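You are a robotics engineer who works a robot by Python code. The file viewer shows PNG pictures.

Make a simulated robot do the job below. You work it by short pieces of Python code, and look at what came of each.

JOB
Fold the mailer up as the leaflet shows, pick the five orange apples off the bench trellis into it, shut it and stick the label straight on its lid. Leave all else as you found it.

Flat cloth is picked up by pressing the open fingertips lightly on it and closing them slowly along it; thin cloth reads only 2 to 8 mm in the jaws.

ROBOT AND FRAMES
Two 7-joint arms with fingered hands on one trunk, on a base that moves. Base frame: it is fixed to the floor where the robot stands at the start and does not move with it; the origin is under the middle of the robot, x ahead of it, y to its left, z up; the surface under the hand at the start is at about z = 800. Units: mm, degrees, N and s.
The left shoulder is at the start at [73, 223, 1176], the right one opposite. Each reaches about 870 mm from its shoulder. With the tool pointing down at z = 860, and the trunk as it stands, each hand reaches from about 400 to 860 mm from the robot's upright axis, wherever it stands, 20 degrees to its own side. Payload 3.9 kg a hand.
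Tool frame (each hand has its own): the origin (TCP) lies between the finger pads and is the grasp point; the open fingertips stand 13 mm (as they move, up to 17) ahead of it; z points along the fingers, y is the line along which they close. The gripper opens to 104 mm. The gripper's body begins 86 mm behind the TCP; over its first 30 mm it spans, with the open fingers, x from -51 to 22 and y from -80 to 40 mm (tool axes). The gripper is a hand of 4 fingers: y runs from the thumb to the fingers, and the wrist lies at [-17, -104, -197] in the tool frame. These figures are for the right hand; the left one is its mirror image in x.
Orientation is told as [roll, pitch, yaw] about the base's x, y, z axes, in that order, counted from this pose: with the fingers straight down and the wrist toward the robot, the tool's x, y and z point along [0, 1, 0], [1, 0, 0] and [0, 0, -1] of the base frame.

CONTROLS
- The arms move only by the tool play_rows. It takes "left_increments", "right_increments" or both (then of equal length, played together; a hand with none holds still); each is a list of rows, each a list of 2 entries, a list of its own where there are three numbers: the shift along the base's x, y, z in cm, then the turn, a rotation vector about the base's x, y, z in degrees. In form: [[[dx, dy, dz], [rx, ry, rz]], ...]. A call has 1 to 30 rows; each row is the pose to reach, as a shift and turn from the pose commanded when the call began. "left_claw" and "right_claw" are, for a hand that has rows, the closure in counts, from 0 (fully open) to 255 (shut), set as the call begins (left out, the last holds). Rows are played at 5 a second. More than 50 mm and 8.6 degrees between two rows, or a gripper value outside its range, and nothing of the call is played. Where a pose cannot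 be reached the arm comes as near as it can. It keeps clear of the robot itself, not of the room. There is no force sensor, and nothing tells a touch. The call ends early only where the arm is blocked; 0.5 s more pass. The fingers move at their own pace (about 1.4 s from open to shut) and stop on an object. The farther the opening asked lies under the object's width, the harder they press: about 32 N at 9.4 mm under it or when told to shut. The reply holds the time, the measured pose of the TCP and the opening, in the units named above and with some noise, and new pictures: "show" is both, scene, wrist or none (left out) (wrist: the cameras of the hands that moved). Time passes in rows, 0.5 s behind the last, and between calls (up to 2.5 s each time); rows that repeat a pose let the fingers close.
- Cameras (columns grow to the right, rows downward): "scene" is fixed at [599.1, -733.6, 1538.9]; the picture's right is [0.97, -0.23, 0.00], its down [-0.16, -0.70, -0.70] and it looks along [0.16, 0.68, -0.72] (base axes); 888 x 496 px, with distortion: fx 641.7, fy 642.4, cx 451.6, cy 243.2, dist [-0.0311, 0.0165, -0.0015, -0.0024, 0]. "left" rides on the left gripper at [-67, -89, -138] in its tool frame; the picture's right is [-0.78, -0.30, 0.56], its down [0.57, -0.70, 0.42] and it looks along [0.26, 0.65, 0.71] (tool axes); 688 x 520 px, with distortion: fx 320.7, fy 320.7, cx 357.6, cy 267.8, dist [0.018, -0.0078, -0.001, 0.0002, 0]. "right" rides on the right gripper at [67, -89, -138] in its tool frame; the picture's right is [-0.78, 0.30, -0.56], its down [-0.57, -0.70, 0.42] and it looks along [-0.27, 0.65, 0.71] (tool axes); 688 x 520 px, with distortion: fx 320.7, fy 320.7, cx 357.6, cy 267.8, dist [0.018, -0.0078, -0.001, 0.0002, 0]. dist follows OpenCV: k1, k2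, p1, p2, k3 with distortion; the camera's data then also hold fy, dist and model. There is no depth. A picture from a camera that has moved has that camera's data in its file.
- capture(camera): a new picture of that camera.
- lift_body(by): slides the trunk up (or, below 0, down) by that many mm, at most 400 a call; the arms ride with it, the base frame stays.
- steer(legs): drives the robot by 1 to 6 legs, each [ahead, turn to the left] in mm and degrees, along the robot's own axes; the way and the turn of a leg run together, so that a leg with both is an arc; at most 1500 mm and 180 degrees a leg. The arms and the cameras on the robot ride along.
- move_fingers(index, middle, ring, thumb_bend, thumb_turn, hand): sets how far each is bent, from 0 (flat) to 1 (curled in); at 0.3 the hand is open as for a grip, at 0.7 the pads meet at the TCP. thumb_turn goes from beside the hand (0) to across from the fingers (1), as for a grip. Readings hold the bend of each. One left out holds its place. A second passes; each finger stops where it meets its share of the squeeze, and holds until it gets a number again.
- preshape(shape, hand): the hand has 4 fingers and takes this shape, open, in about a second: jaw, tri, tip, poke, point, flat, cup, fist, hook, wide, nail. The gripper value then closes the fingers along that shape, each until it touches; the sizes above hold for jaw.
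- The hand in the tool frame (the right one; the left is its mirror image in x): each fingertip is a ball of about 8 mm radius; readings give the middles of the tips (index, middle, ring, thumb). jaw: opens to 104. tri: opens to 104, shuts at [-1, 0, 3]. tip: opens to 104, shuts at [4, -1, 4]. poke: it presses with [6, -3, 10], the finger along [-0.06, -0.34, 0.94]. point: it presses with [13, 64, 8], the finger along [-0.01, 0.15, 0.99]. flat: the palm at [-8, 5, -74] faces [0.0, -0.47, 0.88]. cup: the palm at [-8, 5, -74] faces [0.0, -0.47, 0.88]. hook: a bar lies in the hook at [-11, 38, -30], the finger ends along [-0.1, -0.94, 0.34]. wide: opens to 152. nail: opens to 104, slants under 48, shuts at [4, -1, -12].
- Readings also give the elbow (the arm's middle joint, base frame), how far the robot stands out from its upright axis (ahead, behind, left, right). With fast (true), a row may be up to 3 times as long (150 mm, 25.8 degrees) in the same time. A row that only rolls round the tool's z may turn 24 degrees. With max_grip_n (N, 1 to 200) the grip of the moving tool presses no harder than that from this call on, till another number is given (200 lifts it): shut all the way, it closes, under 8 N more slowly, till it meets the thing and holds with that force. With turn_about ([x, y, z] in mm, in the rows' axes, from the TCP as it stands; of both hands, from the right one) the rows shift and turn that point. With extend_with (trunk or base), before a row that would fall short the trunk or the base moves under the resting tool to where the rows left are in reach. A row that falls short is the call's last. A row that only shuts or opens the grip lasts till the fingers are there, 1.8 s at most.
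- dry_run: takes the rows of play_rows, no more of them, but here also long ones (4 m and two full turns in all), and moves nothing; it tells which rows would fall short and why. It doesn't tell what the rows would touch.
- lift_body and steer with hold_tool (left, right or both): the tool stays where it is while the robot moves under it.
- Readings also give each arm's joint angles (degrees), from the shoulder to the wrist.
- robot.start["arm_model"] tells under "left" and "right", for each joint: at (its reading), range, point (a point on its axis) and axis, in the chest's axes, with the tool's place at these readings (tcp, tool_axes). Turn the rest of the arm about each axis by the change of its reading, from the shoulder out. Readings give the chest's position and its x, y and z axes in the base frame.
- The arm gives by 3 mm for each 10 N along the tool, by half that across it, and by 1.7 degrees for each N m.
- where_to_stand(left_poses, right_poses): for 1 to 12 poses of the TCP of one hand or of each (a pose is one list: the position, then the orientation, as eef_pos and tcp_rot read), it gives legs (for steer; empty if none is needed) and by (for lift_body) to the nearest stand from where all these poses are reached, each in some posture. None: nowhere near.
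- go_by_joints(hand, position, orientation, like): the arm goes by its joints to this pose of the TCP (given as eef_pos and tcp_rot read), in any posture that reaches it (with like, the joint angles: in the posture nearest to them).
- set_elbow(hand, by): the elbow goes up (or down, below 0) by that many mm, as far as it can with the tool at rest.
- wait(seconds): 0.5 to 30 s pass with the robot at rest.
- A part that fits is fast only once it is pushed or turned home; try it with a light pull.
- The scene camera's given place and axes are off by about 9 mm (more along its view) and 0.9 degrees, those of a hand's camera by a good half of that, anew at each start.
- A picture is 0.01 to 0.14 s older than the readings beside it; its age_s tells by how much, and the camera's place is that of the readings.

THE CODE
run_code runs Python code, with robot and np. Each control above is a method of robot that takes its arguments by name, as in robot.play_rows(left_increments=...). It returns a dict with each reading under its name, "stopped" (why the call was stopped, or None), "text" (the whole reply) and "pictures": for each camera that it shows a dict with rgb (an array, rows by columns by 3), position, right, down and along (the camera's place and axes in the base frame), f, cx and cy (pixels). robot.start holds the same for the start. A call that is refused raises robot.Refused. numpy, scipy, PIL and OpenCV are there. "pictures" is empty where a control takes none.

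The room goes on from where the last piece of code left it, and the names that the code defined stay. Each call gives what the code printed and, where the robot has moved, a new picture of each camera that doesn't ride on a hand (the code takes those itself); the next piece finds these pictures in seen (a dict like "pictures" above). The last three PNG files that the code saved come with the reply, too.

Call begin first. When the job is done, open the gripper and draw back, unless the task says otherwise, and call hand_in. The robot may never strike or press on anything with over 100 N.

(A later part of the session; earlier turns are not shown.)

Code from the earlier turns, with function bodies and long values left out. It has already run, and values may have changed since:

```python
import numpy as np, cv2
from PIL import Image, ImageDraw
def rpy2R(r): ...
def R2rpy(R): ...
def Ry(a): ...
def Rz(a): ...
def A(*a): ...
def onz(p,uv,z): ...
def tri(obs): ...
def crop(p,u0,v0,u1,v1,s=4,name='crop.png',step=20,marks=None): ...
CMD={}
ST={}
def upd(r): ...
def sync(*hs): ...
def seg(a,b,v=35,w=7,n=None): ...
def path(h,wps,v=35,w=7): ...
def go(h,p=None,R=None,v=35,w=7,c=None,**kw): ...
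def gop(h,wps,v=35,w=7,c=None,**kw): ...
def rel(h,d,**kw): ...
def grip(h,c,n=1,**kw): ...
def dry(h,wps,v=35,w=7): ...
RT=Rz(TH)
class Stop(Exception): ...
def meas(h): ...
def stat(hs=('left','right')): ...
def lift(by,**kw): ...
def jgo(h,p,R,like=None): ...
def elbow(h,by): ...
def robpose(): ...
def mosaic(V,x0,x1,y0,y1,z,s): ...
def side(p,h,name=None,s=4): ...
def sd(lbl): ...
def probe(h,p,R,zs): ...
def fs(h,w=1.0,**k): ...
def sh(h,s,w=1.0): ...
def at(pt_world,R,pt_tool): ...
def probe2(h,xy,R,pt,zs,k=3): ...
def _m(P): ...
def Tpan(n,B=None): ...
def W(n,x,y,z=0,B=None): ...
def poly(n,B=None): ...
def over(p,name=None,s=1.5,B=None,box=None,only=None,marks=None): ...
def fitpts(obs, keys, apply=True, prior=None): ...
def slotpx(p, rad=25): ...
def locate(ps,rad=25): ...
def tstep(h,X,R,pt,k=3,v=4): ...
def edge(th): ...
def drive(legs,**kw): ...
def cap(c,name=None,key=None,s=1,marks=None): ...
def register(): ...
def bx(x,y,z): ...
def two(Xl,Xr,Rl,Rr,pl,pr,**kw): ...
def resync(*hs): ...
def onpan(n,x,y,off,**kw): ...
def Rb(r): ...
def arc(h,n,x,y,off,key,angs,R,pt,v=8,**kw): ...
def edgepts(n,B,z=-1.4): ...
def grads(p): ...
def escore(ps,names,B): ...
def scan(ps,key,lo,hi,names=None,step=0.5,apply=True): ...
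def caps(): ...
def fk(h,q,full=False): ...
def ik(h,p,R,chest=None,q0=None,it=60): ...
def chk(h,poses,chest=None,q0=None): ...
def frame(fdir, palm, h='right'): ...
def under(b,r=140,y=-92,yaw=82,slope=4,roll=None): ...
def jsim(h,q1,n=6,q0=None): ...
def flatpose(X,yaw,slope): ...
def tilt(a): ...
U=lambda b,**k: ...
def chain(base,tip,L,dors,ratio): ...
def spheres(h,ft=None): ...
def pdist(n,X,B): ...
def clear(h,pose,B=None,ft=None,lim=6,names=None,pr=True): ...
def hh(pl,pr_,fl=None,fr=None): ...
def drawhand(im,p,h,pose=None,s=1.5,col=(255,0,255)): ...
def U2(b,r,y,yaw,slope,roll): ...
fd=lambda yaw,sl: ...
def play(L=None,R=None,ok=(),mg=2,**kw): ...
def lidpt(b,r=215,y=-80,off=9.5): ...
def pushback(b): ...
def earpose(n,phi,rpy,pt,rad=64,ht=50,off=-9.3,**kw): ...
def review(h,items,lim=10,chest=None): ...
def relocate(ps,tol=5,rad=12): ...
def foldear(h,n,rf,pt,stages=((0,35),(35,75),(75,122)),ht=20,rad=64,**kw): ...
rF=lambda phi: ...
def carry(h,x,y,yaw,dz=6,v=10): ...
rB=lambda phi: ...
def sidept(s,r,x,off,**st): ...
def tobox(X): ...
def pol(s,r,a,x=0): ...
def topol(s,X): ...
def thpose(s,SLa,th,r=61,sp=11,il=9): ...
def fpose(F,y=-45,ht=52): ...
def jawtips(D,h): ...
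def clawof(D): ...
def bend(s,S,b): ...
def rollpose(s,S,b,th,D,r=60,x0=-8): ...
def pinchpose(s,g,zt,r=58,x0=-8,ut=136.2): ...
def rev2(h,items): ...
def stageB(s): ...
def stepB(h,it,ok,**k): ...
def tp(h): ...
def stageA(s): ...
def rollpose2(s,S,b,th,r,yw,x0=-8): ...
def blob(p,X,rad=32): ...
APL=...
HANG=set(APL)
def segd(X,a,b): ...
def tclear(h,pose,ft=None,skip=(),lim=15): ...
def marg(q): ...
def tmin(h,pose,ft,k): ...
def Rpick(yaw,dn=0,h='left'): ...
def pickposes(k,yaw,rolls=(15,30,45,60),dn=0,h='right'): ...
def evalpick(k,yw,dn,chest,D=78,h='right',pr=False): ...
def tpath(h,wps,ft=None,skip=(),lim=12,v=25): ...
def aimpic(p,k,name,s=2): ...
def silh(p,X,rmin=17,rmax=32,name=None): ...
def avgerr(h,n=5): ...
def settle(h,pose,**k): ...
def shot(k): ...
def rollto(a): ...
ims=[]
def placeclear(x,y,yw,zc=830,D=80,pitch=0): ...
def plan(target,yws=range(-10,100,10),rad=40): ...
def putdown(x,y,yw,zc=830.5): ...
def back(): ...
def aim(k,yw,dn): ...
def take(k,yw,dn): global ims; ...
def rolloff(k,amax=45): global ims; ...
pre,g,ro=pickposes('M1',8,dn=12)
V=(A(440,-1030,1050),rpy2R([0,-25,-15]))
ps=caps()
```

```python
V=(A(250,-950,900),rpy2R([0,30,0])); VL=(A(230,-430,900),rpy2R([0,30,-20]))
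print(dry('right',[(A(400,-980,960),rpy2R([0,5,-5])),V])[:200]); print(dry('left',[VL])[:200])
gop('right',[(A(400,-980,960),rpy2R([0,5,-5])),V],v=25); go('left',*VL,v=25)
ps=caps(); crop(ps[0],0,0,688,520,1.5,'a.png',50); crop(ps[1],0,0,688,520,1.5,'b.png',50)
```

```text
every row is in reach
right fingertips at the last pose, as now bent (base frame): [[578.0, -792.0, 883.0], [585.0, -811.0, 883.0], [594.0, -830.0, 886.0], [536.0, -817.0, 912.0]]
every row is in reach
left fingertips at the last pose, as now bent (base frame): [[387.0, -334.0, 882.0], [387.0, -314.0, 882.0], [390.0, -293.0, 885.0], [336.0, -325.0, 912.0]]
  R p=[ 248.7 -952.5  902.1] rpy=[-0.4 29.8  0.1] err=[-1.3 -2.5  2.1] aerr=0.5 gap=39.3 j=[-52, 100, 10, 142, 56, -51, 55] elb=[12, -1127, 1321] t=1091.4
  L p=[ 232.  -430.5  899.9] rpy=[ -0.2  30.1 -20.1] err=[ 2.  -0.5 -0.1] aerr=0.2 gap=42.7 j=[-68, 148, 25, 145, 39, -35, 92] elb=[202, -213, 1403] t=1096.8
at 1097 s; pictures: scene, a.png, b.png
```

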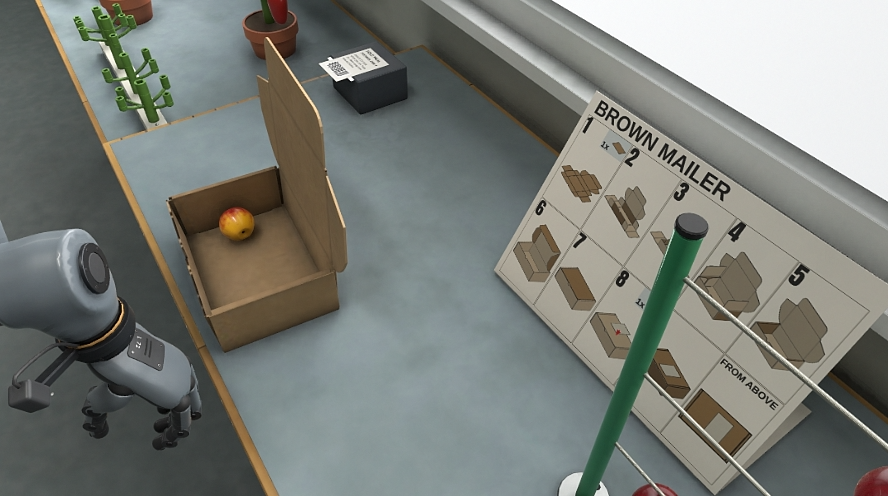

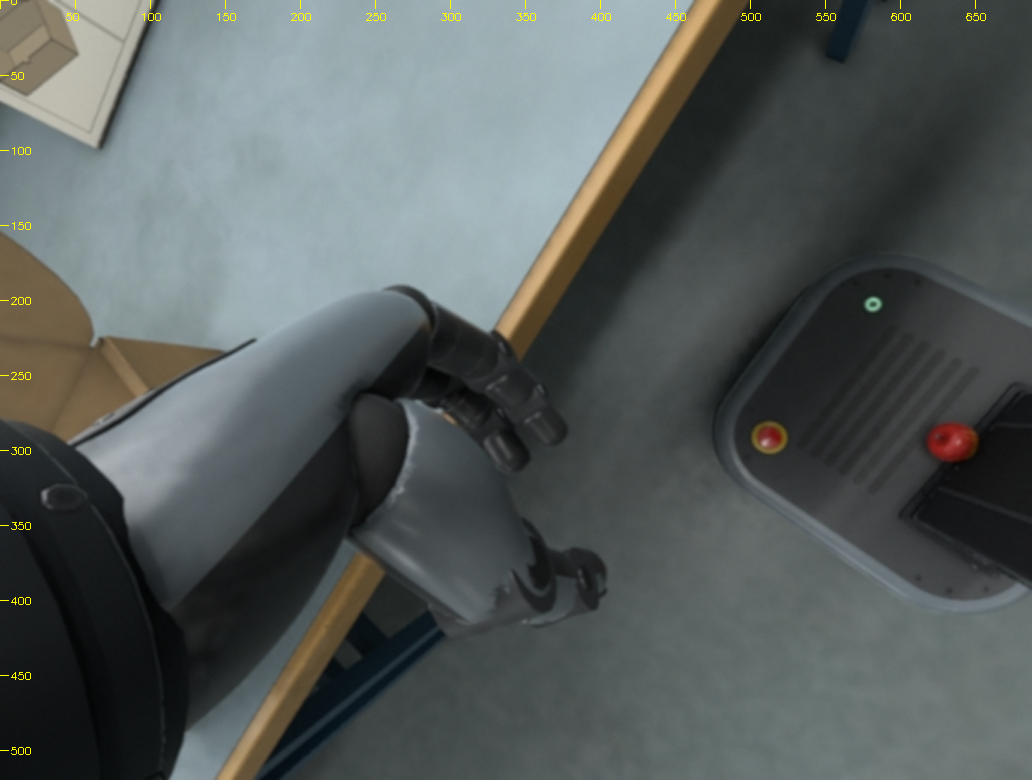

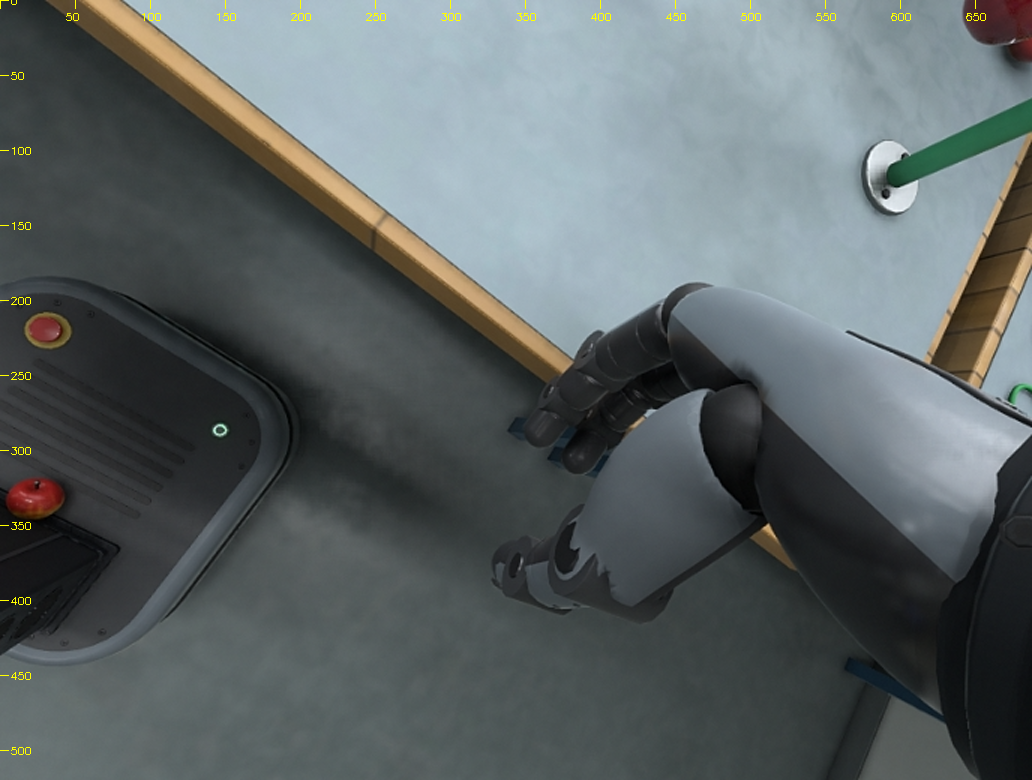

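```python
FB,e=tri([(ps[0],A(951,441)/1.5),(ps[1],A(35,498)/1.5)]); print(FB,e,'rel',FB[:2]-robpose()[0][:2])
print('estop',tri([(ps[0],A(769,437)/1.5),(ps[1],A(47,329)/1.5)]),'led',tri([(ps[0],A(873,304)/1.5),(ps[1],A(220,430)/1.5)]))
print('col corner R',tri([(ps[0],A(1019,383)/1.5),(ps[1],A(119,549)/1.5)]))
crop(ps[0],560,220,688,400,7,'a.png',20); crop(ps[1],0,280,130,450,7,'b.png',20)
r=robot.capture(camera='scene'); print({k:v for k,v in ST.items() if 'trunk' in k or 'stands' in k or 'robot' in k}); print([k for k in robot.start.keys()]); print(robot.start['text'][:1500])
```

```text
[ -71.2 -625.1  272.8] [0.7, 0.7] rel [-31.3  -6.2]
estop (array([ 106.8, -499.9,  253.2]), [1.0, 1.2]) led (array([ 107.3, -737.3,  249. ]), [0.9, 0.9])
col corner R (array([ -91.4, -734.4,  251.4]), [1.8, 1.6])
{'trunk travel left (down, up)': [-734.0, 206.0], 'robot x, y, heading': [176.8, -594.6, 20.3], 'stands out': [367.0, 240.0, 483.0, 580.0]}
['stopped', 'text', 't', 'left_eef_pos', 'left_tcp_rot', 'left_finger_gap', 'left_shape', 'left_bend', 'left_fingertips', 'left_joint angles', 'left_elbow', 'right_eef_pos', 'right_tcp_rot', 'right_finger_gap', 'right_shape', 'right_bend', 'right_fingertips', 'right_joint angles', 'right_elbow', 'trunk travel left (down, up)', 'robot x, y, heading', 'stands out', 'chest position', 'chest axes', 'pictures', 'arm_model']
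t: 0.0
left_eef_pos: [445.5, 278.5, 994.8]
left_tcp_rot: [0.0, 0.0, 0.0]
left_finger_gap: 103.9
left_shape: jaw
left_bend: [0.3, 0.3, 0.3, 0.3, 0.98]
left_fingertips: [[-11.9, 58.7, 3.4], [10.5, 60.3, 4.6], [34.8, 58.6, 0.1], [0.0, -60.2, 1.0]]
left_joint angles: [8.0, 14.3, 3.4, 143.7, 14.0, -113.8, 11.8]
left_elbow: [142.8, 291.5, 902.7]
right_eef_pos: [451.9, -143.9, 960.3]
right_tcp_rot: [0.0, 0.1, 0.0]
right_finger_gap: 103.3
right_shape: jaw
right_bend: [0.3, 0.3, 0.3, 0.3, 0.98]
right_fingertips: [[12.0, 59.1, 3.4], [-10.9, 60.2, 3.9], [-35.5, 58.3, -0.3], [-0.3, -59.3, 0.9]]
right_joint angles: [7.0, 2.7, -23.9, 137.7, -11.3, -108.8, 20.3]
right_elbow: [132.4, -225.6, 892.4]
trunk travel left (down, up): [-629.0, 311.0]
robot x, y, heading: [0.2, -2.3, 0.1]
stands out: [530.0, 235.0, 354.0, 293.0]
chest position: [0.3, 0.3, 1176.0]
chest axes: [[1.0, 0.0, -0.0001], [0.0, 1.0, -0.0001], [0.0001, 0.0001, 1.0]]
at 1097 s; pictures: a.png, b.png
```

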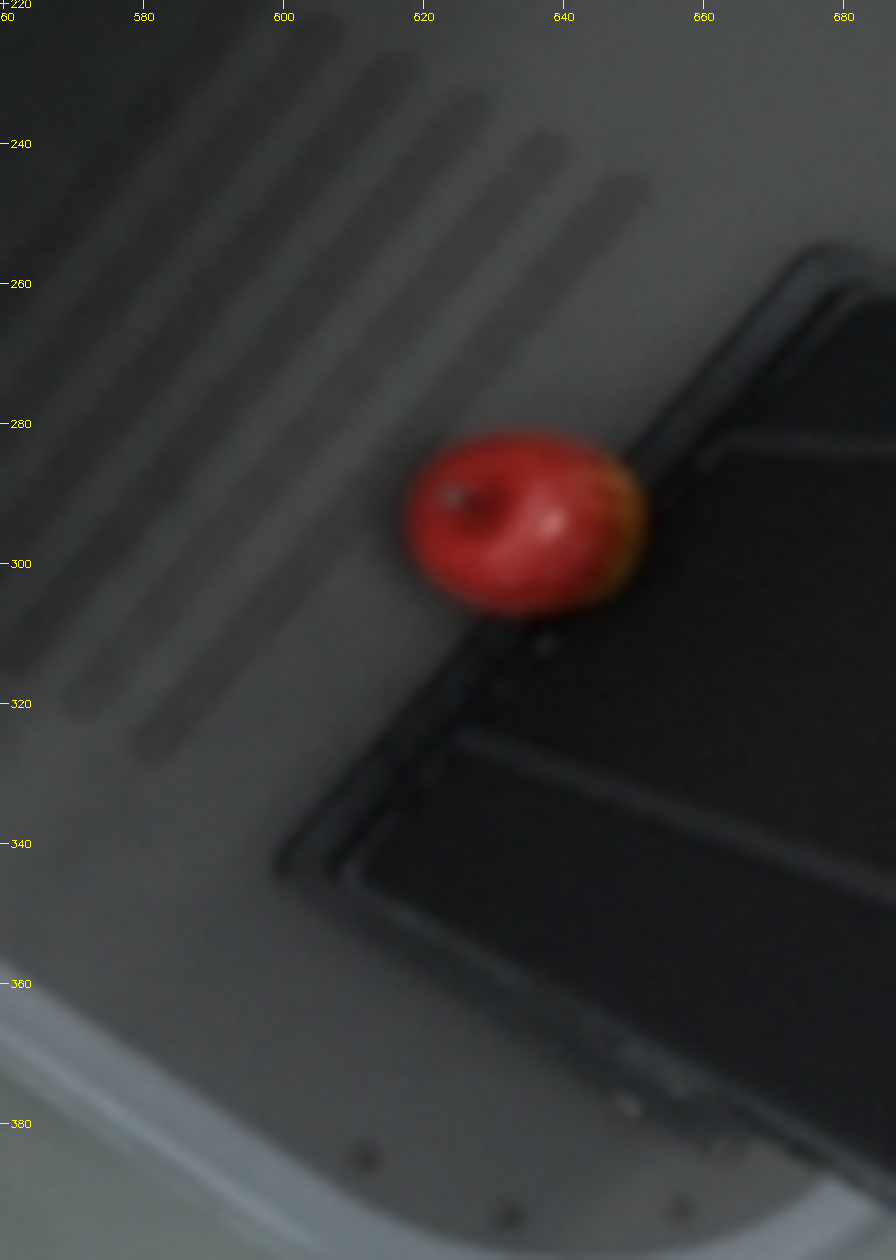

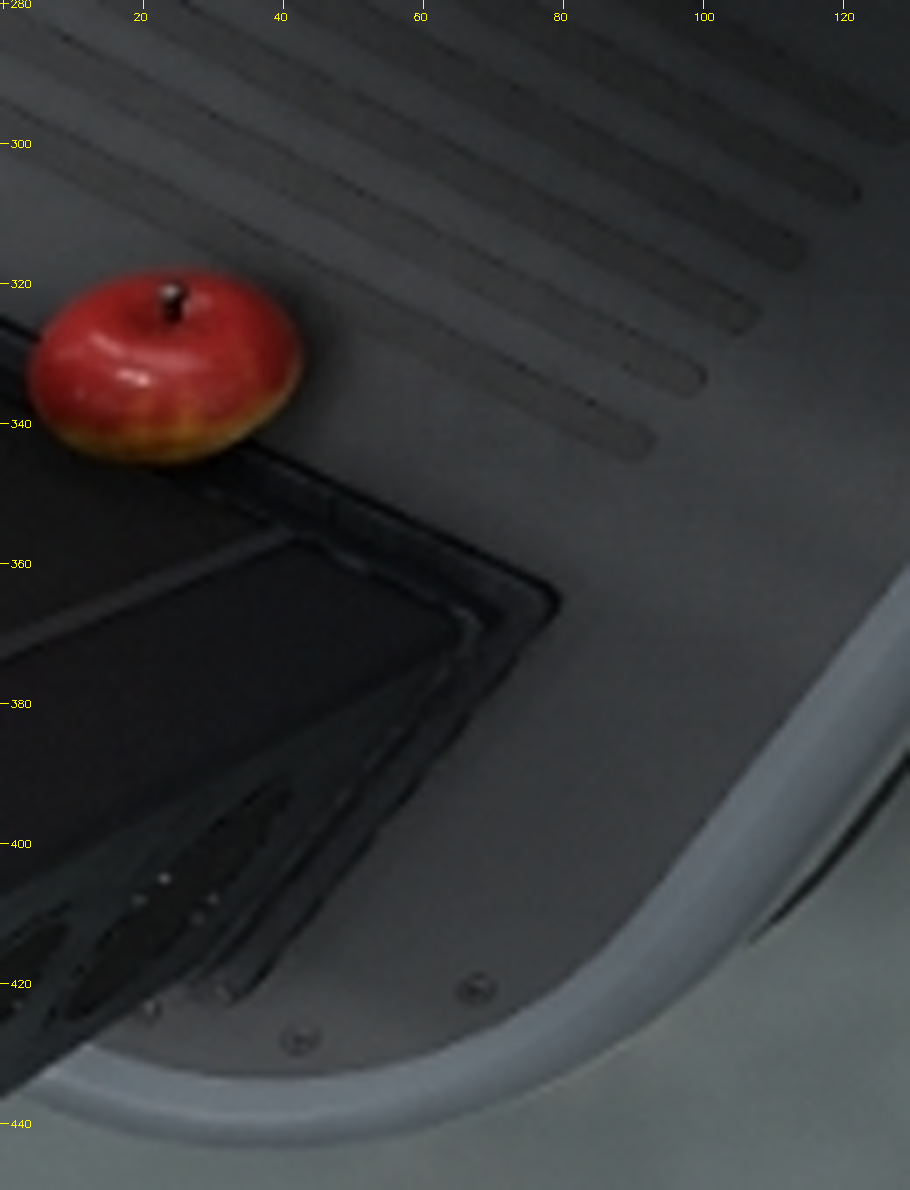

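```python
def Rdeck(al,yw=0):
    z=A(-np.cos(np.radians(al)),0,-np.sin(np.radians(al))); y=A(0,1,0); return Rz(yw)@np.array([np.cross(y,z),y,z]).T
c0,hd=robpose()
for cz in (1000,930,860):
  for al,yw in ((45,0),(55,0),(45,-15),(55,-20)):
    R=Rdeck(al,yw); q,e,a,el,wr=ik('right',FB,R,(A(c0[0],c0[1],cz),hd),A(-20,30,-20,70,90,-60,-30),it=100); print(cz,al,yw,np.round(q).astype(int),round(e),np.round(el-A(c0[0],c0[1],0)),np.round(wr-A(c0[0],c0[1],0)))
for h in ('left','right'):
    C,r,nm=spheres(h); P,R=meas(h); X=P+C@R.T; print(h,'xmax',(X[:,0]+r).max(),RT.T@ST[h+'_elbow'])
```

```text
1000 45 0 [ -9  11 -64  56  75 -52 -68] 0 [  40. -253.  713.] [ 120. -111.  400.]
1000 55 0 [-14  17 -66  68  65 -43 -64] 0 [  10. -280.  721.] [  95. -111.  424.]
1000 45 -15 [-15  15 -56  60  80 -46 -70] 0 [   8. -271.  720.] [  87. -146.  400.]
1000 55 -20 [-20  21 -62  71  76 -31 -66] 0 [ -19. -300.  734.] [  52. -147.  424.]
930 45 0 [-14  25 -67  85  67 -54 -50] 0 [  10. -319.  662.] [ 120. -111.  400.]
930 55 0 [-17  29 -70  92  55 -45 -47] 0 [  -6. -337.  674.] [  95. -111.  424.]
930 45 -15 [-18  30 -64  88  73 -42 -50] 0 [ -13. -340.  677.] [  87. -146.  400.]
930 55 -20 [-21  35 -71  94  58 -26 -40] 0 [ -27. -361.  693.] [  52. -147.  424.]
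860 45 0 [-14  35 -71 104  62 -54 -37] 0 [   7. -366.  615.] [ 120. -111.  400.]
860 55 0 [-17  39 -74 109  48 -47 -34] 0 [  -7. -379.  627.] [  95. -111.  424.]
860 45 -15 [-18  41 -71 107  64 -39 -34] 0 [ -10. -389.  635.] [  87. -146.  400.]
860 55 -20 [-22  45 -76 111  41 -26 -20] 0 [ -28. -402.  652.] [  52. -147.  424.]
left xmax 311.22635587404795 [ 201.7 -212.7 1403.2]
right xmax 323.1778566196208 [   13.8 -1126.8  1321.2]
at 1097 s; pictures: none, as the robot has not moved
```

```python
wr_=[(A(190,-960,840),rpy2R([0,30,0])),(A(150,-940,650),rpy2R([0,30,20]))]
wl_=[(A(180,-400,830),rpy2R([0,30,-20])),(A(140,-330,680),rpy2R([0,25,-30]))]
print(dry('right',wr_)[:200]); print(dry('left',wl_)[:200])
gop('right',wr_,v=20); gop('left',wl_,v=20)
for h in ('left','right'):
    C,r,nm=spheres(h); P,R=meas(h); X=P+C@R.T; print(h,'xmax',(X[:,0]+r).max(),RT.T@ST[h+'_elbow'])
print(ST['stands out'])
```

```text
every row is in reach
right fingertips at the last pose, as now bent (base frame): [[474.0, -811.0, 633.0], [487.0, -827.0, 633.0], [502.0, -841.0, 636.0], [443.0, -849.0, 662.0]]
left hand would fall short: row 1, 2 (row 1: joint 1, 2, 4 at its end (1 is at the shoulder); short by 91.0 mm and 0.0 degrees; another posture of the arm reaches the last pose; with extend_with the r
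  R p=[ 151.3 -940.5  650.6] rpy=[-0.2 29.8 20.1] err=[ 1.3 -0.5  0.6] aerr=0.3 gap=39.3 j=[-23, 59, -48, 106, 16, -40, 32] elb=[-42, -1075, 1125] t=1100.3
DRY: ['left hand would fall short: row 1, 2, 3, 4, 5, 6, 7, 8, 9, 10, 11, 12, 13, 14 (row 1: joint 1, 2, 4 at its end (1 is at the shoulder); short by 18.0 mm and 0.0 degrees; another posture of the arm reaches the last pose; with extend_with the robot looks for a place from which the rows are in reach)'] of 14
Traceback (most recent call last):
  File "code167", line 4, in <module>
    gop('right',wr_,v=20); gop('left',wl_,v=20)
                           ~~~^^^^^^^^^^^^^^^^^
  File "code79", line 18, in play
    return _play2(L=L,R=R,**kw)
  File "code75", line 8, in play
    if 'short' in r['text']: print('DRY:',[l for l in r['text'].split('\n') if 'short' in l],'of',len(idx)); raise Stop()
                                                                                                             ^^^^^^^^^^^^
Stop
at 1100 s; pictures: scene
```

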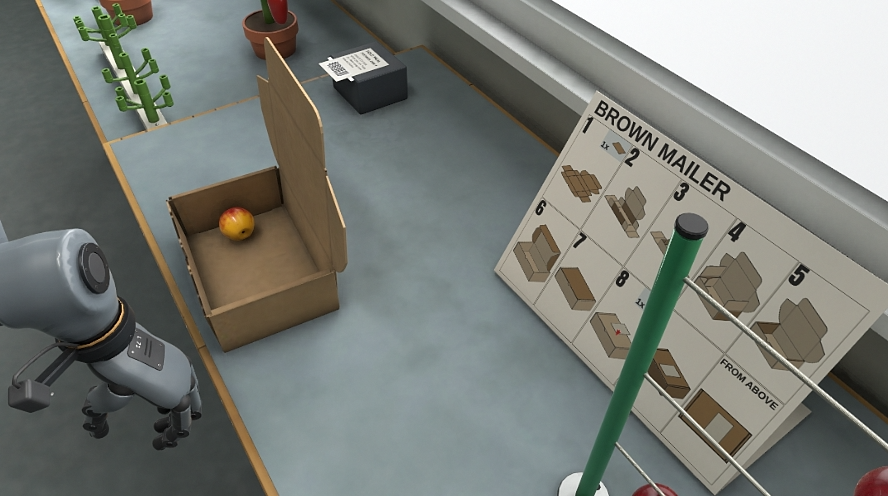

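```python
P,R=CMD['left']
for nm_,w in {'down':[(P+A(-10,0,-120),R)],'left':[(P+A(-10,120,-40),R)],'leftpitch':[(P+A(0,100,0),rpy2R([0,10,-30]))],'fwd':[(P+A(50,0,50),rpy2R([0,10,-30]))],'roll':[(P+A(0,0,-30),rpy2R([-30,25,-30]))]}.items():
    print(nm_,dry('left',path('left',w,15))[:160].split('\n')[0])
```

```text
down left hand would fall short: row 1, 2, 3, 4, 5, 6, 7, 8, 9 (row 1: joint 1, 2, 4 at its end (1 is at the shoulder); short by 13.0 mm and 0.0 degrees; another pos
left left hand would fall short: row 1, 2, 3, 4, 5, 6, 7, 8, 9 (row 1: joint 1, 2, 4 at its end (1 is at the shoulder); short by 14.0 mm and 0.0 degrees; another pos
leftpitch left hand would fall short: row 1, 2, 3, 4, 5, 6, 7 (row 1: joint 1, 2, 4 at its end (1 is at the shoulder); short by 14.0 mm and 3.0 degrees; another posture o
fwd left hand would fall short: row 1, 2, 3, 4, 5 (row 1: joint 1, 2, 4 at its end (1 is at the shoulder); short by 14.0 mm and 4.0 degrees; another posture of the 
roll left hand would fall short: row 1, 2, 3, 4 (row 1: joint 1, 2, 4 at its end (1 is at the shoulder); short by 7.0 mm and 7.0 degrees; another posture of the arm
at 1100 s; pictures: scene
```

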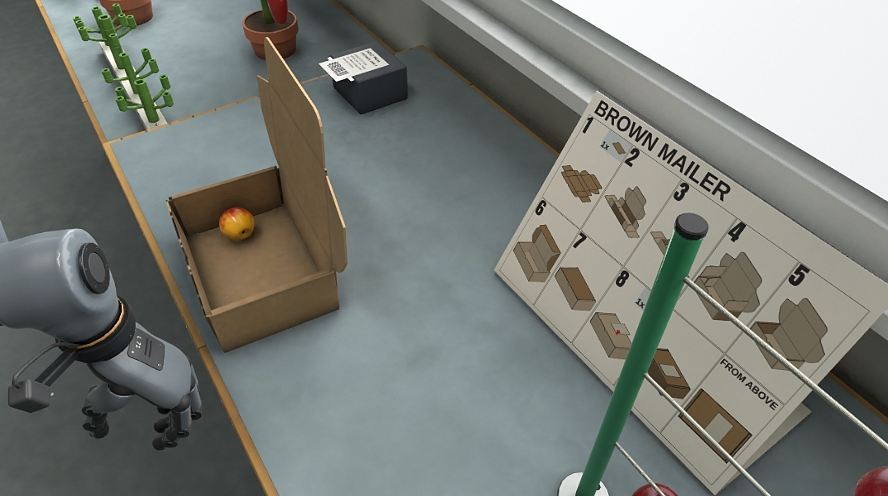

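```python
elbow('left',-120)
print(dry('left',path('left',wl_,15))[:200])
jsim('left',[-37,88,-6,140,6,-6,52]); jsim('left',[-30,70,-20,115,20,-35,50])
```

```text
None ['left hand out of reach, approached as far as the arm can: row 1']
  L p=[ 232.1 -430.4  899.9] rpy=[ -0.2  30.  -20.2] err=[ 2.1 -0.4 -0.1] aerr=0.2 gap=42.7 j=[-68, 148, 25, 145, 39, -35, 92] elb=[202, -213, 1403] t=1100.8
left hand would fall short: row 1, 2, 3, 4, 5, 6, 7, 8, 9, 10, 11, 12, 13, 14, 15, 16, 17, 18, 19 (row 1: joint 1, 2, 4 at its end (1 is at the shoulder); short by 13.0 mm and 0.0 degrees; another pos
  t=0.0 tcp=[ 229. -430.  900.] mid=[ 254. -427.  883.] thumb=[ 203. -420.  913.] wrist=[ 242. -416. 1122.] elb=[ 201. -211. 1404.] cam=[ 199. -490. 1064.]
  t=0.2 tcp=[ 275. -410.  923.] mid=[ 302. -410.  909.] thumb=[ 248. -398.  931.] wrist=[ 258. -375. 1143.] elb=[ 151. -173. 1409.] cam=[ 219. -452. 1086.]
  t=0.4 tcp=[ 309. -395.  946.] mid=[ 338. -398.  937.] thumb=[ 282. -382.  949.] wrist=[ 262. -339. 1157.] elb=[ 100. -143. 1397.] cam=[ 228. -419. 1102.]
  t=0.6 tcp=[ 335. -390.  968.] mid=[ 365. -395.  964.] thumb=[ 309. -374.  965.] wrist=[ 259. -311. 1163.] elb=[  51. -121. 1369.] cam=[ 228. -394. 1109.]
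  t=0.8 tcp=[ 354. -396.  989.] mid=[ 384. -404.  991.] thumb=[ 331. -379.  980.] wrist=[ 253. -295. 1160.] elb=[   9. -109. 1327.] cam=[ 224. -380. 1109.]
  t=1.0 tcp=[ 370. -415. 1010.] mid=[ 398. -425. 1018.] thumb=[ 350. -397.  996.] wrist=[ 248. -292. 1151.] elb=[ -21. -109. 1274.] cam=[ 222. -378. 1101.]
  t=0.0 tcp=[ 229. -430.  900.] mid=[ 254. -427.  883.] thumb=[ 203. -420.  913.] wrist=[ 242. -416. 1122.] elb=[ 201. -211. 1404.] cam=[ 199. -490. 1064.]
  t=0.2 tcp=[ 309. -338.  916.] mid=[ 337. -331.  904.] thumb=[ 281. -332.  924.] wrist=[ 279. -337. 1137.] elb=[ 136. -163. 1406.] cam=[ 257. -411. 1069.]
  t=0.4 tcp=[ 344. -249.  924.] mid=[ 372. -239.  916.] thumb=[ 314. -247.  928.] wrist=[ 286. -260. 1139.] elb=[  69. -128. 1380.] cam=[ 281. -334. 1067.]
  t=0.6 tcp=[ 344. -184.  907.] mid=[ 372. -172.  901.] thumb=[ 314. -185.  908.] wrist=[ 272. -202. 1117.] elb=[  10. -110. 1330.] cam=[ 280. -275. 1044.]
  t=0.8 tcp=[ 329. -163.  860.] mid=[ 356. -149.  854.] thumb=[ 299. -165.  861.] wrist=[ 253. -177. 1069.] elb=[ -31. -111. 1262.] cam=[ 266. -252. 1000.]
  t=1.0 tcp=[ 318. -196.  795.] mid=[ 345. -183.  788.] thumb=[ 288. -198.  796.] wrist=[ 242. -192. 1005.] elb=[ -51. -132. 1185.] cam=[ 254. -273.  941.]
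at 1101 s; pictures: scene
```

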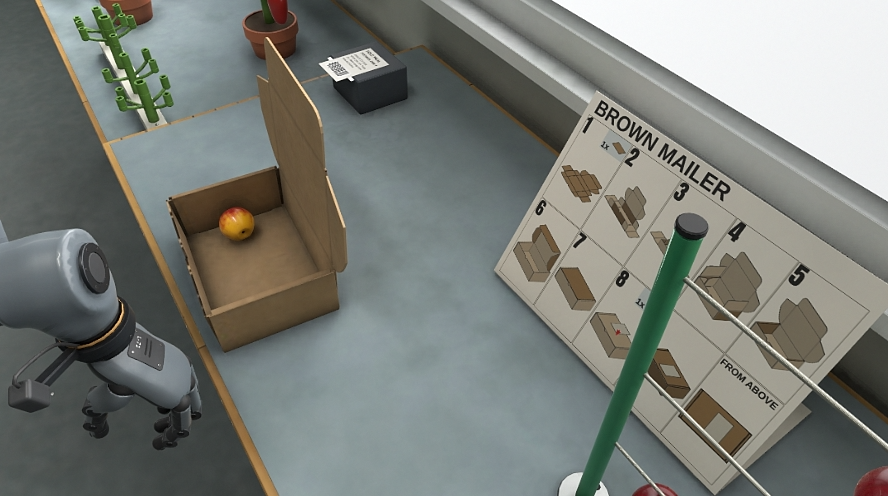

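```python
def fkw(h,q):
    c,yw=robpose(); P,R=fk(h,q); return Rz(yw)@P+c,Rz(yw)@R
qt=[-36,84,-6,138,10,-14,52]; jsim('left',qt); P,R=fkw('left',qt); print(P,R2rpy(R))
jgo('left',P,R,like=qt)
wl_=[(A(300,-330,930),rpy2R([0,-5,-45])),(A(190,-270,820),rpy2R([0,15,-45])),(A(150,-290,680),rpy2R([0,25,-40]))]
print(dry('left',path('left',wl_,25))[:200]); chk('left',wl_)
```

```text
t=0.0 tcp=[ 229. -430.  900.] mid=[ 254. -427.  883.] thumb=[ 203. -420.  913.] wrist=[ 242. -416. 1122.] elb=[ 201. -211. 1404.] cam=[ 199. -490. 1064.]
  t=0.2 tcp=[ 281. -400.  923.] mid=[ 309. -399.  909.] thumb=[ 254. -390.  931.] wrist=[ 261. -371. 1143.] elb=[ 148. -171. 1408.] cam=[ 225. -448. 1084.]
  t=0.4 tcp=[ 319. -376.  946.] mid=[ 349. -376.  936.] thumb=[ 291. -365.  948.] wrist=[ 267. -331. 1158.] elb=[  93. -139. 1394.] cam=[ 238. -411. 1099.]
  t=0.6 tcp=[ 347. -361.  965.] mid=[ 378. -363.  960.] thumb=[ 320. -349.  962.] wrist=[ 264. -300. 1162.] elb=[  42. -118. 1362.] cam=[ 242. -383. 1106.]
  t=0.8 tcp=[ 369. -360.  980.] mid=[ 400. -363.  981.] thumb=[ 343. -347.  972.] wrist=[ 258. -281. 1157.] elb=[  -1. -108. 1314.] cam=[ 241. -368. 1103.]
  t=1.0 tcp=[ 389. -375.  994.] mid=[ 418. -379. 1001.] thumb=[ 365. -361.  981.] wrist=[ 254. -278. 1144.] elb=[ -31. -111. 1256.] cam=[ 242. -368. 1093.]
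[ 388.5 -375.   994.1] [  0.5 -19.9 -30.5]
  L p=[ 388.3 -375.5  994.8] rpy=[  0.7 -19.7 -30.6] err=[-0.3 -0.6  0.7] aerr=0.2 gap=42.7 j=[-37, 84, -4, 139, 11, -14, 52] elb=[-28, -110, 1257] t=1104.0
every row is in reach
left fingertips at the last pose, as now bent (base frame): [[260.0, -238.0, 664.0], [267.0, -219.0, 664.0], [277.0, -200.0, 667.0], [213.0, -212.0, 690.0]]
  l p=[ 300 -330  930] q=[-46  73  10 122 -79  34 125] e=0/0 elb=[ -80 -128 1230] wrist=[ 226 -232 1117]
  l p=[ 190 -270  820] q=[ -51   64    6  117 -104   43  130] e=0/0 elb=[-120 -151 1210] wrist=[ 166 -223 1037]
  l p=[ 150 -290  680] q=[ -39   38   -5  100 -134   50  132] e=0/0 elb=[-132 -233 1093] wrist=[ 152 -270  902]
at 1104 s; pictures: scene
```

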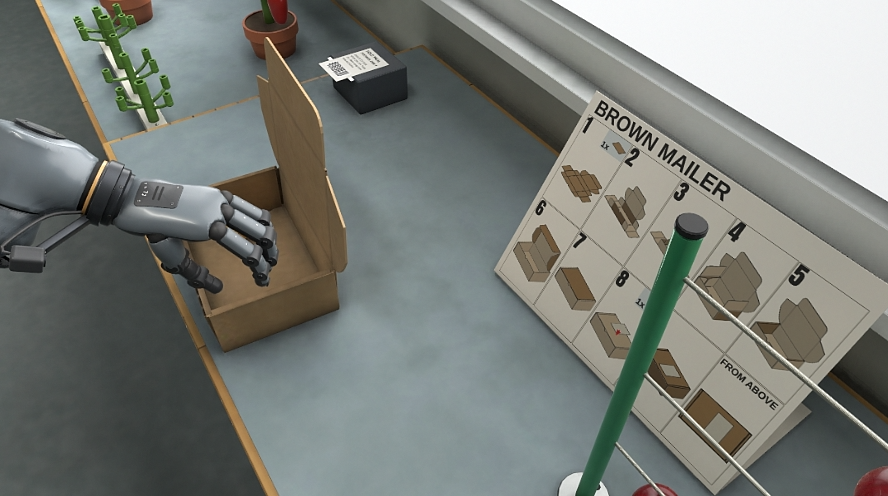

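```python
elbow('left',-100)
wl_=[(A(300,-330,930),rpy2R([0,-5,-45])),(A(200,-300,830),rpy2R([0,5,-60])),(A(130,-330,730),rpy2R([0,5,-100]))]
print(dry('left',path('left',wl_,25))[:200])
gop('left',wl_,v=20)
xm=[]
for h in ('left','right'):
    C,r,nm=spheres(h); P,R=meas(h); X=P+C@R.T; xm.append((X[:,0]+r).max()); print(h,'xmax',xm[-1],RT.T@ST[h+'_elbow'])
print(ST['stands out'])
if max(xm)<290:
    lift(-200); stat(); ps=caps(); crop(ps[0],0,0,688,520,1.5,'a.png',50,marks=[FB]); crop(ps[1],0,0,688,520,1.5,'b.png',50,marks=[FB])
```

```text
L p=[ 388.2 -375.4  994.4] rpy=[  0.7 -19.7 -30.6] err=[-0.3 -0.5  0.3] aerr=0.2 gap=42.7 j=[-33, 61, -1, 144, 41, -33, 9] elb=[-75, -150, 1162] t=1105.3
every row is in reach
left fingertips at the last pose, as now bent (base frame): [[231.0, -295.0, 724.0], [251.0, -292.0, 724.0], [272.0, -290.0, 727.0], [230.0, -236.0, 730.0]]
  L p=[ 130.2 -330.7  728.7] rpy=[   0.2    4.7 -100.2] err=[ 0.2 -0.7 -1.3] aerr=0.4 gap=42.7 j=[-28, 75, -36, 124, 76, -39, -84] elb=[-40, -124, 1200] t=1109.9
left xmax 207.3061572585145 [ -40.5 -124.  1200.2]
right xmax 229.8384050007656 [  -48.4 -1079.   1126.3]
[271.0, 240.0, 573.0, 538.0]
  L p=[ 129.1 -331.2  529.7] rpy=[   0.1    4.8 -100.1] err=[0. 0. 0.] aerr=0.0 gap=42.7 j=[-28, 75, -36, 124, 76, -40, -84] elb=[-41, -124, 1000] t=1112.8
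  R p=[ 150.1 -940.8  450. ] rpy=[-0.1 29.7 19.9] err=[0. 0. 0.] aerr=0.0 gap=39.3 j=[-23, 60, -48, 106, 16, -40, 32] elb=[-49, -1079, 926] t=1112.8
at 1113 s; pictures: scene, a.png, b.png
```

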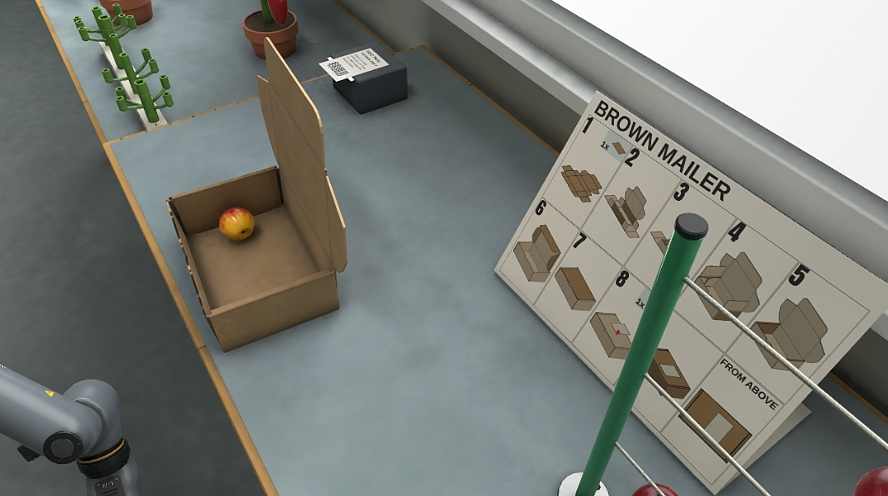

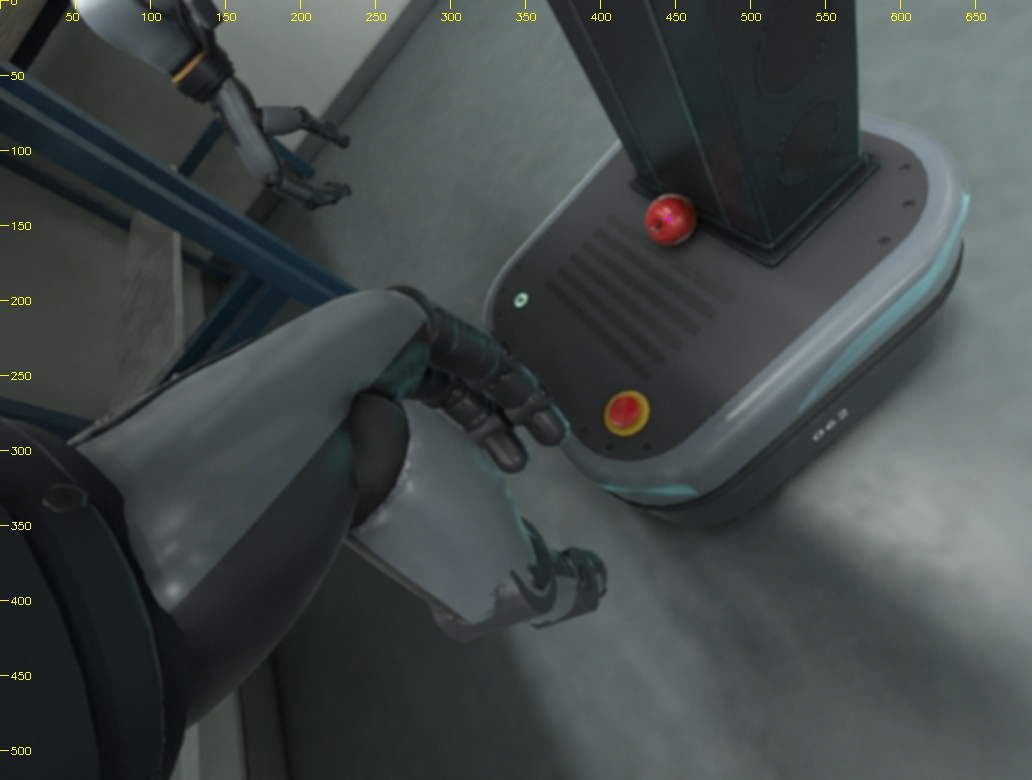

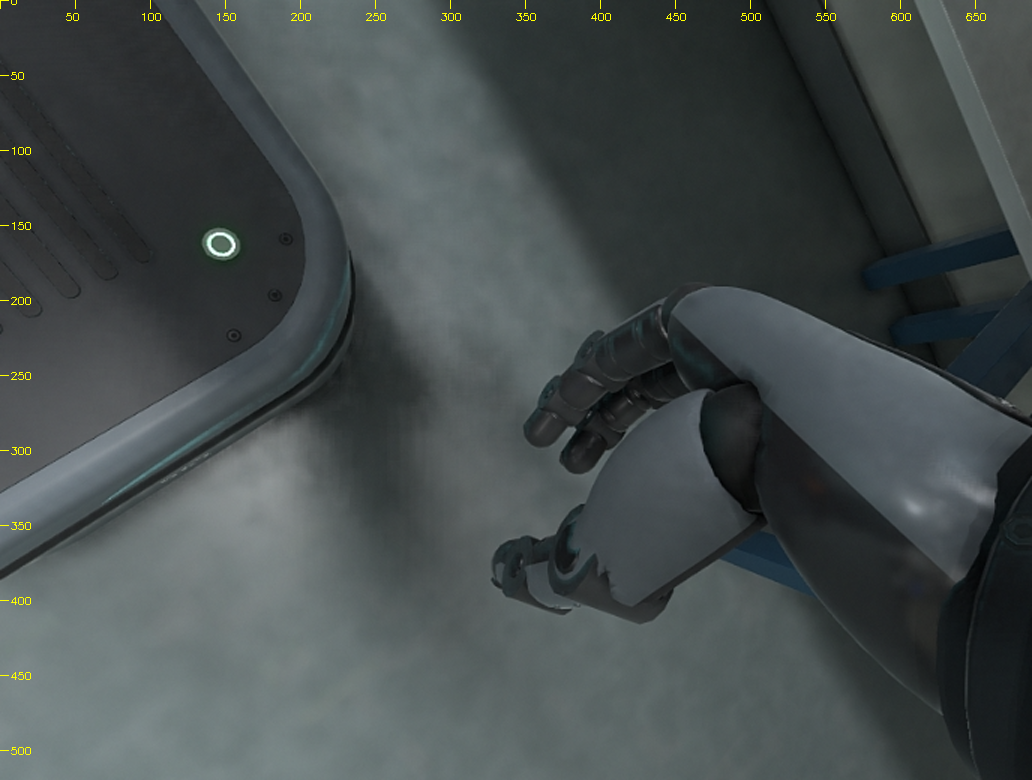

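```python
sh('right','tri',1.2); grip('right',70,n=2,quiet=True)
w=[(A(80,-760,480),Rdeck(55,-20))]
print(dry('right',path('right',w,25))[:200]); gop('right',w,v=20)
lift(-120,hold_tool='right'); sync('right'); stat()
GP2=A(-1,0,0)
for al,yw in ((45,0),(55,0),(65,0),(50,-20),(35,0)):
    R=Rdeck(al,yw); g=at(FB+A(0,0,1),R,GP2); pre=(g[0]-R[:,2]*90,R)
    print(al,yw,dry('right',path('right',[pre],25)+seg(pre,g,10))[:260].split('\n')[0])
```

```text
tri [0.31, 0.3, 0.95, 0.3, 0.98] [[11.9, 58.2, 3.1], [-11.3, 59.2, 3.1], [-29.9, -7.1, -53.7], [0.1, -59.5, 1.0]]
every row is in reach
right fingertips at the last pose, as now bent (base frame): [[323.0, -641.0, 483.0], [341.0, -641.0, 470.0], [390.0, -693.0, 507.0], [333.0, -732.0, 478.0]]
  R p=[  78.9 -759.1  479.3] rpy=[34.7  0.  70.4] err=[-1.1  0.9 -0.7] aerr=0.5 gap=74.5 j=[8, 62, -78, 108, 100, -27, -52] elb=[73, -1080, 920] t=1118.9
  L p=[ 129.2 -330.2  410.7] rpy=[   0.2    4.8 -100.1] err=[0. 0. 0.] aerr=0.0 gap=42.7 j=[-28, 75, -36, 124, 76, -40, -84] elb=[-41, -124, 876] t=1121.2
  R p=[  79.9 -759.7  480.3] rpy=[34.8  0.1 70.2] err=[0. 0. 0.] aerr=0.0 gap=74.5 j=[10, 82, -79, 135, 90, -25, -34] elb=[74, -1123, 891] t=1121.2
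45 0 every row is in reach
55 0 every row is in reach
65 0 every row is in reach
50 -20 right hand would fall short: row 18 (row 18: the arm would meet the robot's body; short by 11.0 mm and 0.0 degrees; no clear posture reaches the last pose from here; it does with the base -100.0 mm ahead and 0.0 to the left; with extend_with the robot looks fo
35 0 every row is in reach
at 1121 s; pictures: scene
```

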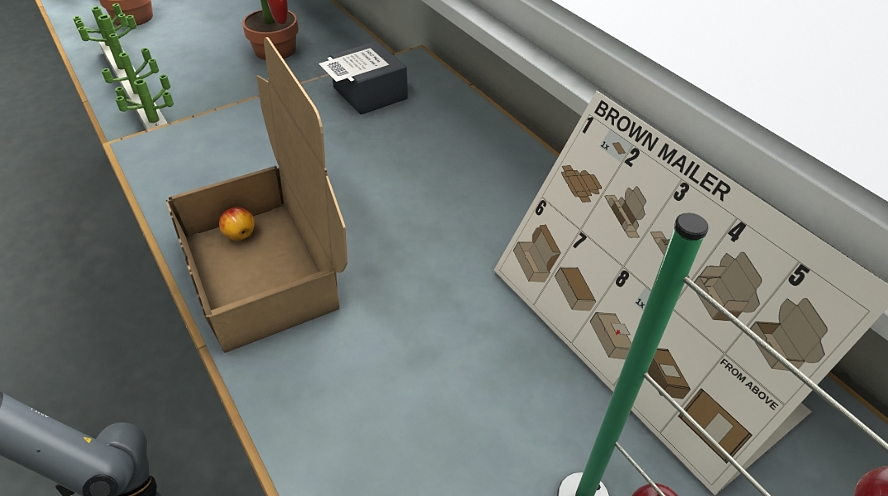

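```python
R=Rdeck(50); g=at(FB+A(0,0,1),R,GP2); pre=(g[0]-R[:,2]*90,R)
go('right',*pre,v=15); upd(robot.wait(seconds=.6))
ps=caps(); Image.fromarray(np.hstack([silh(p,FB) for p in ps[:2]])).resize((1200,600)).save('a.png'); crop(ps[1],0,0,688,520,1.5,'b.png',50,marks=[FB]); crop(ps[0],250,0,600,300,3,'c.png',50)
```

```text
R p=[ -15.3 -626.3  342.5] rpy=[40.1  0.  90.1] err=[-1.2 -1.2 -0.9] aerr=0.1 gap=74.5 j=[11, 37, -91, 100, 74, -36, -32] elb=[89, -992, 717] t=1124.7
at 1125 s; pictures: scene, a.png, b.png, c.png
```

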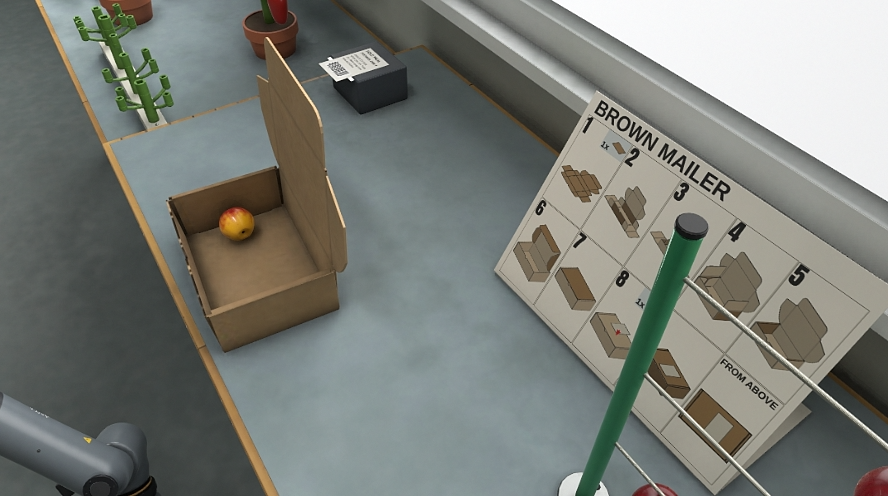

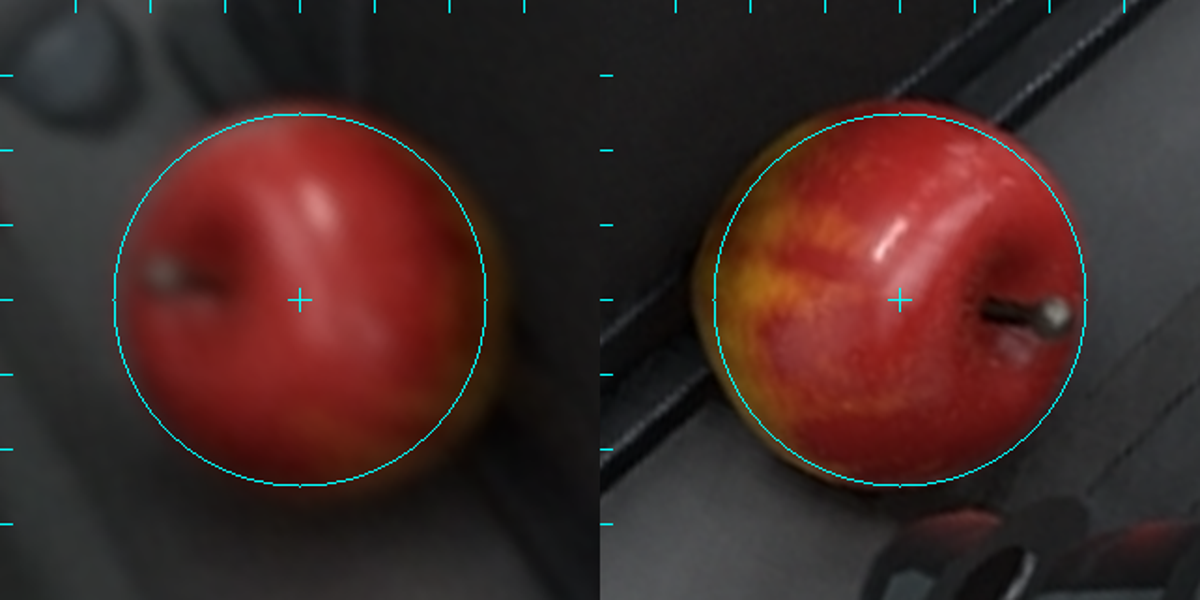

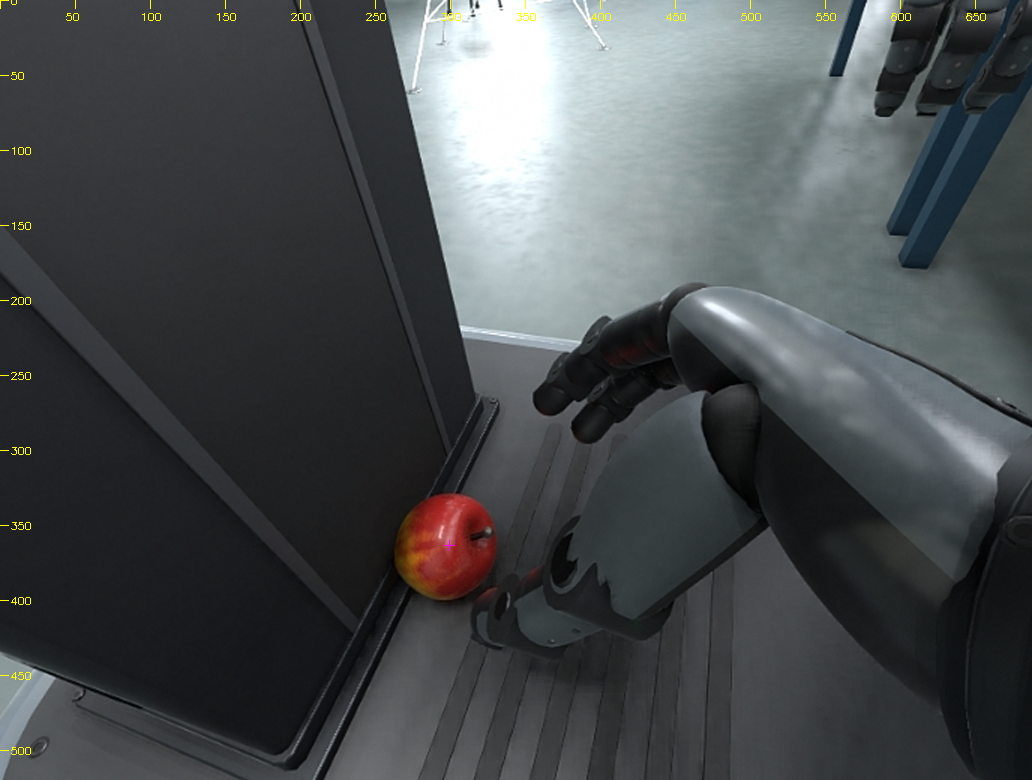

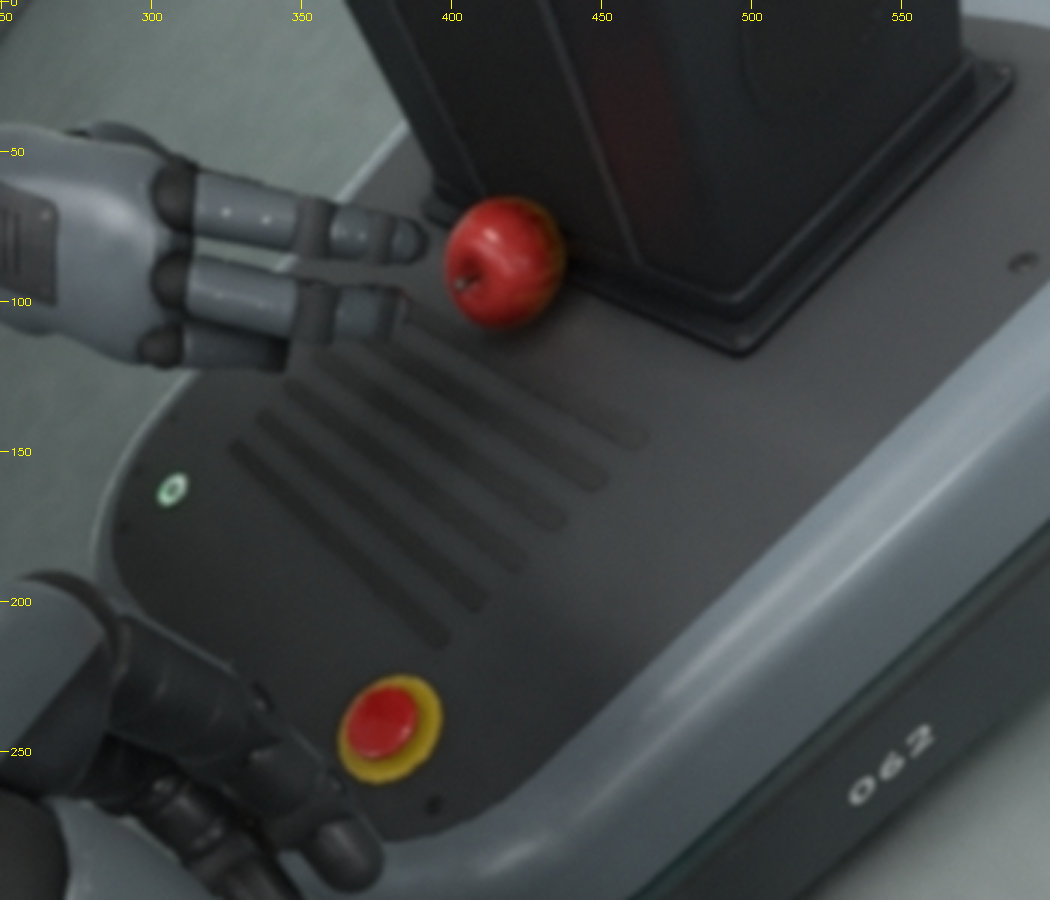

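```python
FB2=FB+A(-1.5,0,0); g=at(FB2+A(0,0,.5),R,GP2)
go('right',*g,v=7); upd(robot.wait(seconds=.5)); ims=[]; shot('')
for c in (95,113,126,137,148,159,170): grip('right',c,n=2,max_grip_n=5,quiet=True)
shot('')
if ST['right_finger_gap']>39:
    rel('right',[14,0,12],v=4,quiet=True); shot('')
Image.fromarray(np.hstack(ims)).save('a.png'); crop(cap('left'),250,0,600,300,3,'c.png',50)
```

```text
R p=[ -74.8 -624.2  275.2] rpy=[40.1  0.  90.1] err=[-1.3  1.   1.2] aerr=0.1 gap=74.5 j=[4, 28, -93, 81, 80, -30, -46] elb=[55, -948, 688] t=1128.5
74.5 [[10.9, 44.9, 3.3], [-11.4, 45.4, 4.5], [-29.9, -7.1, -53.7], [-0.3, -46.8, 2.2]] [0.41, 0.41, 0.95, 0.41, 0.99] [-1.3  0.8  1.3]
42.4 [[8.7, 28.2, 3.2], [-10.6, 31.3, 3.6], [-29.8, -5.1, -62.2], [0.7, -29.9, 2.8]] [0.54, 0.52, 1.0, 0.54, 1.0] [-1.2  0.7  1.2]
42.4 [[8.7, 28.2, 3.2], [-10.6, 31.3, 3.6], [-29.8, -5.1, -62.2], [0.7, -29.9, 2.8]] [0.54, 0.52, 1.0, 0.54, 1.0] [-3.   0.5 -1.1]
at 1137 s; pictures: scene, a.png, c.png
```

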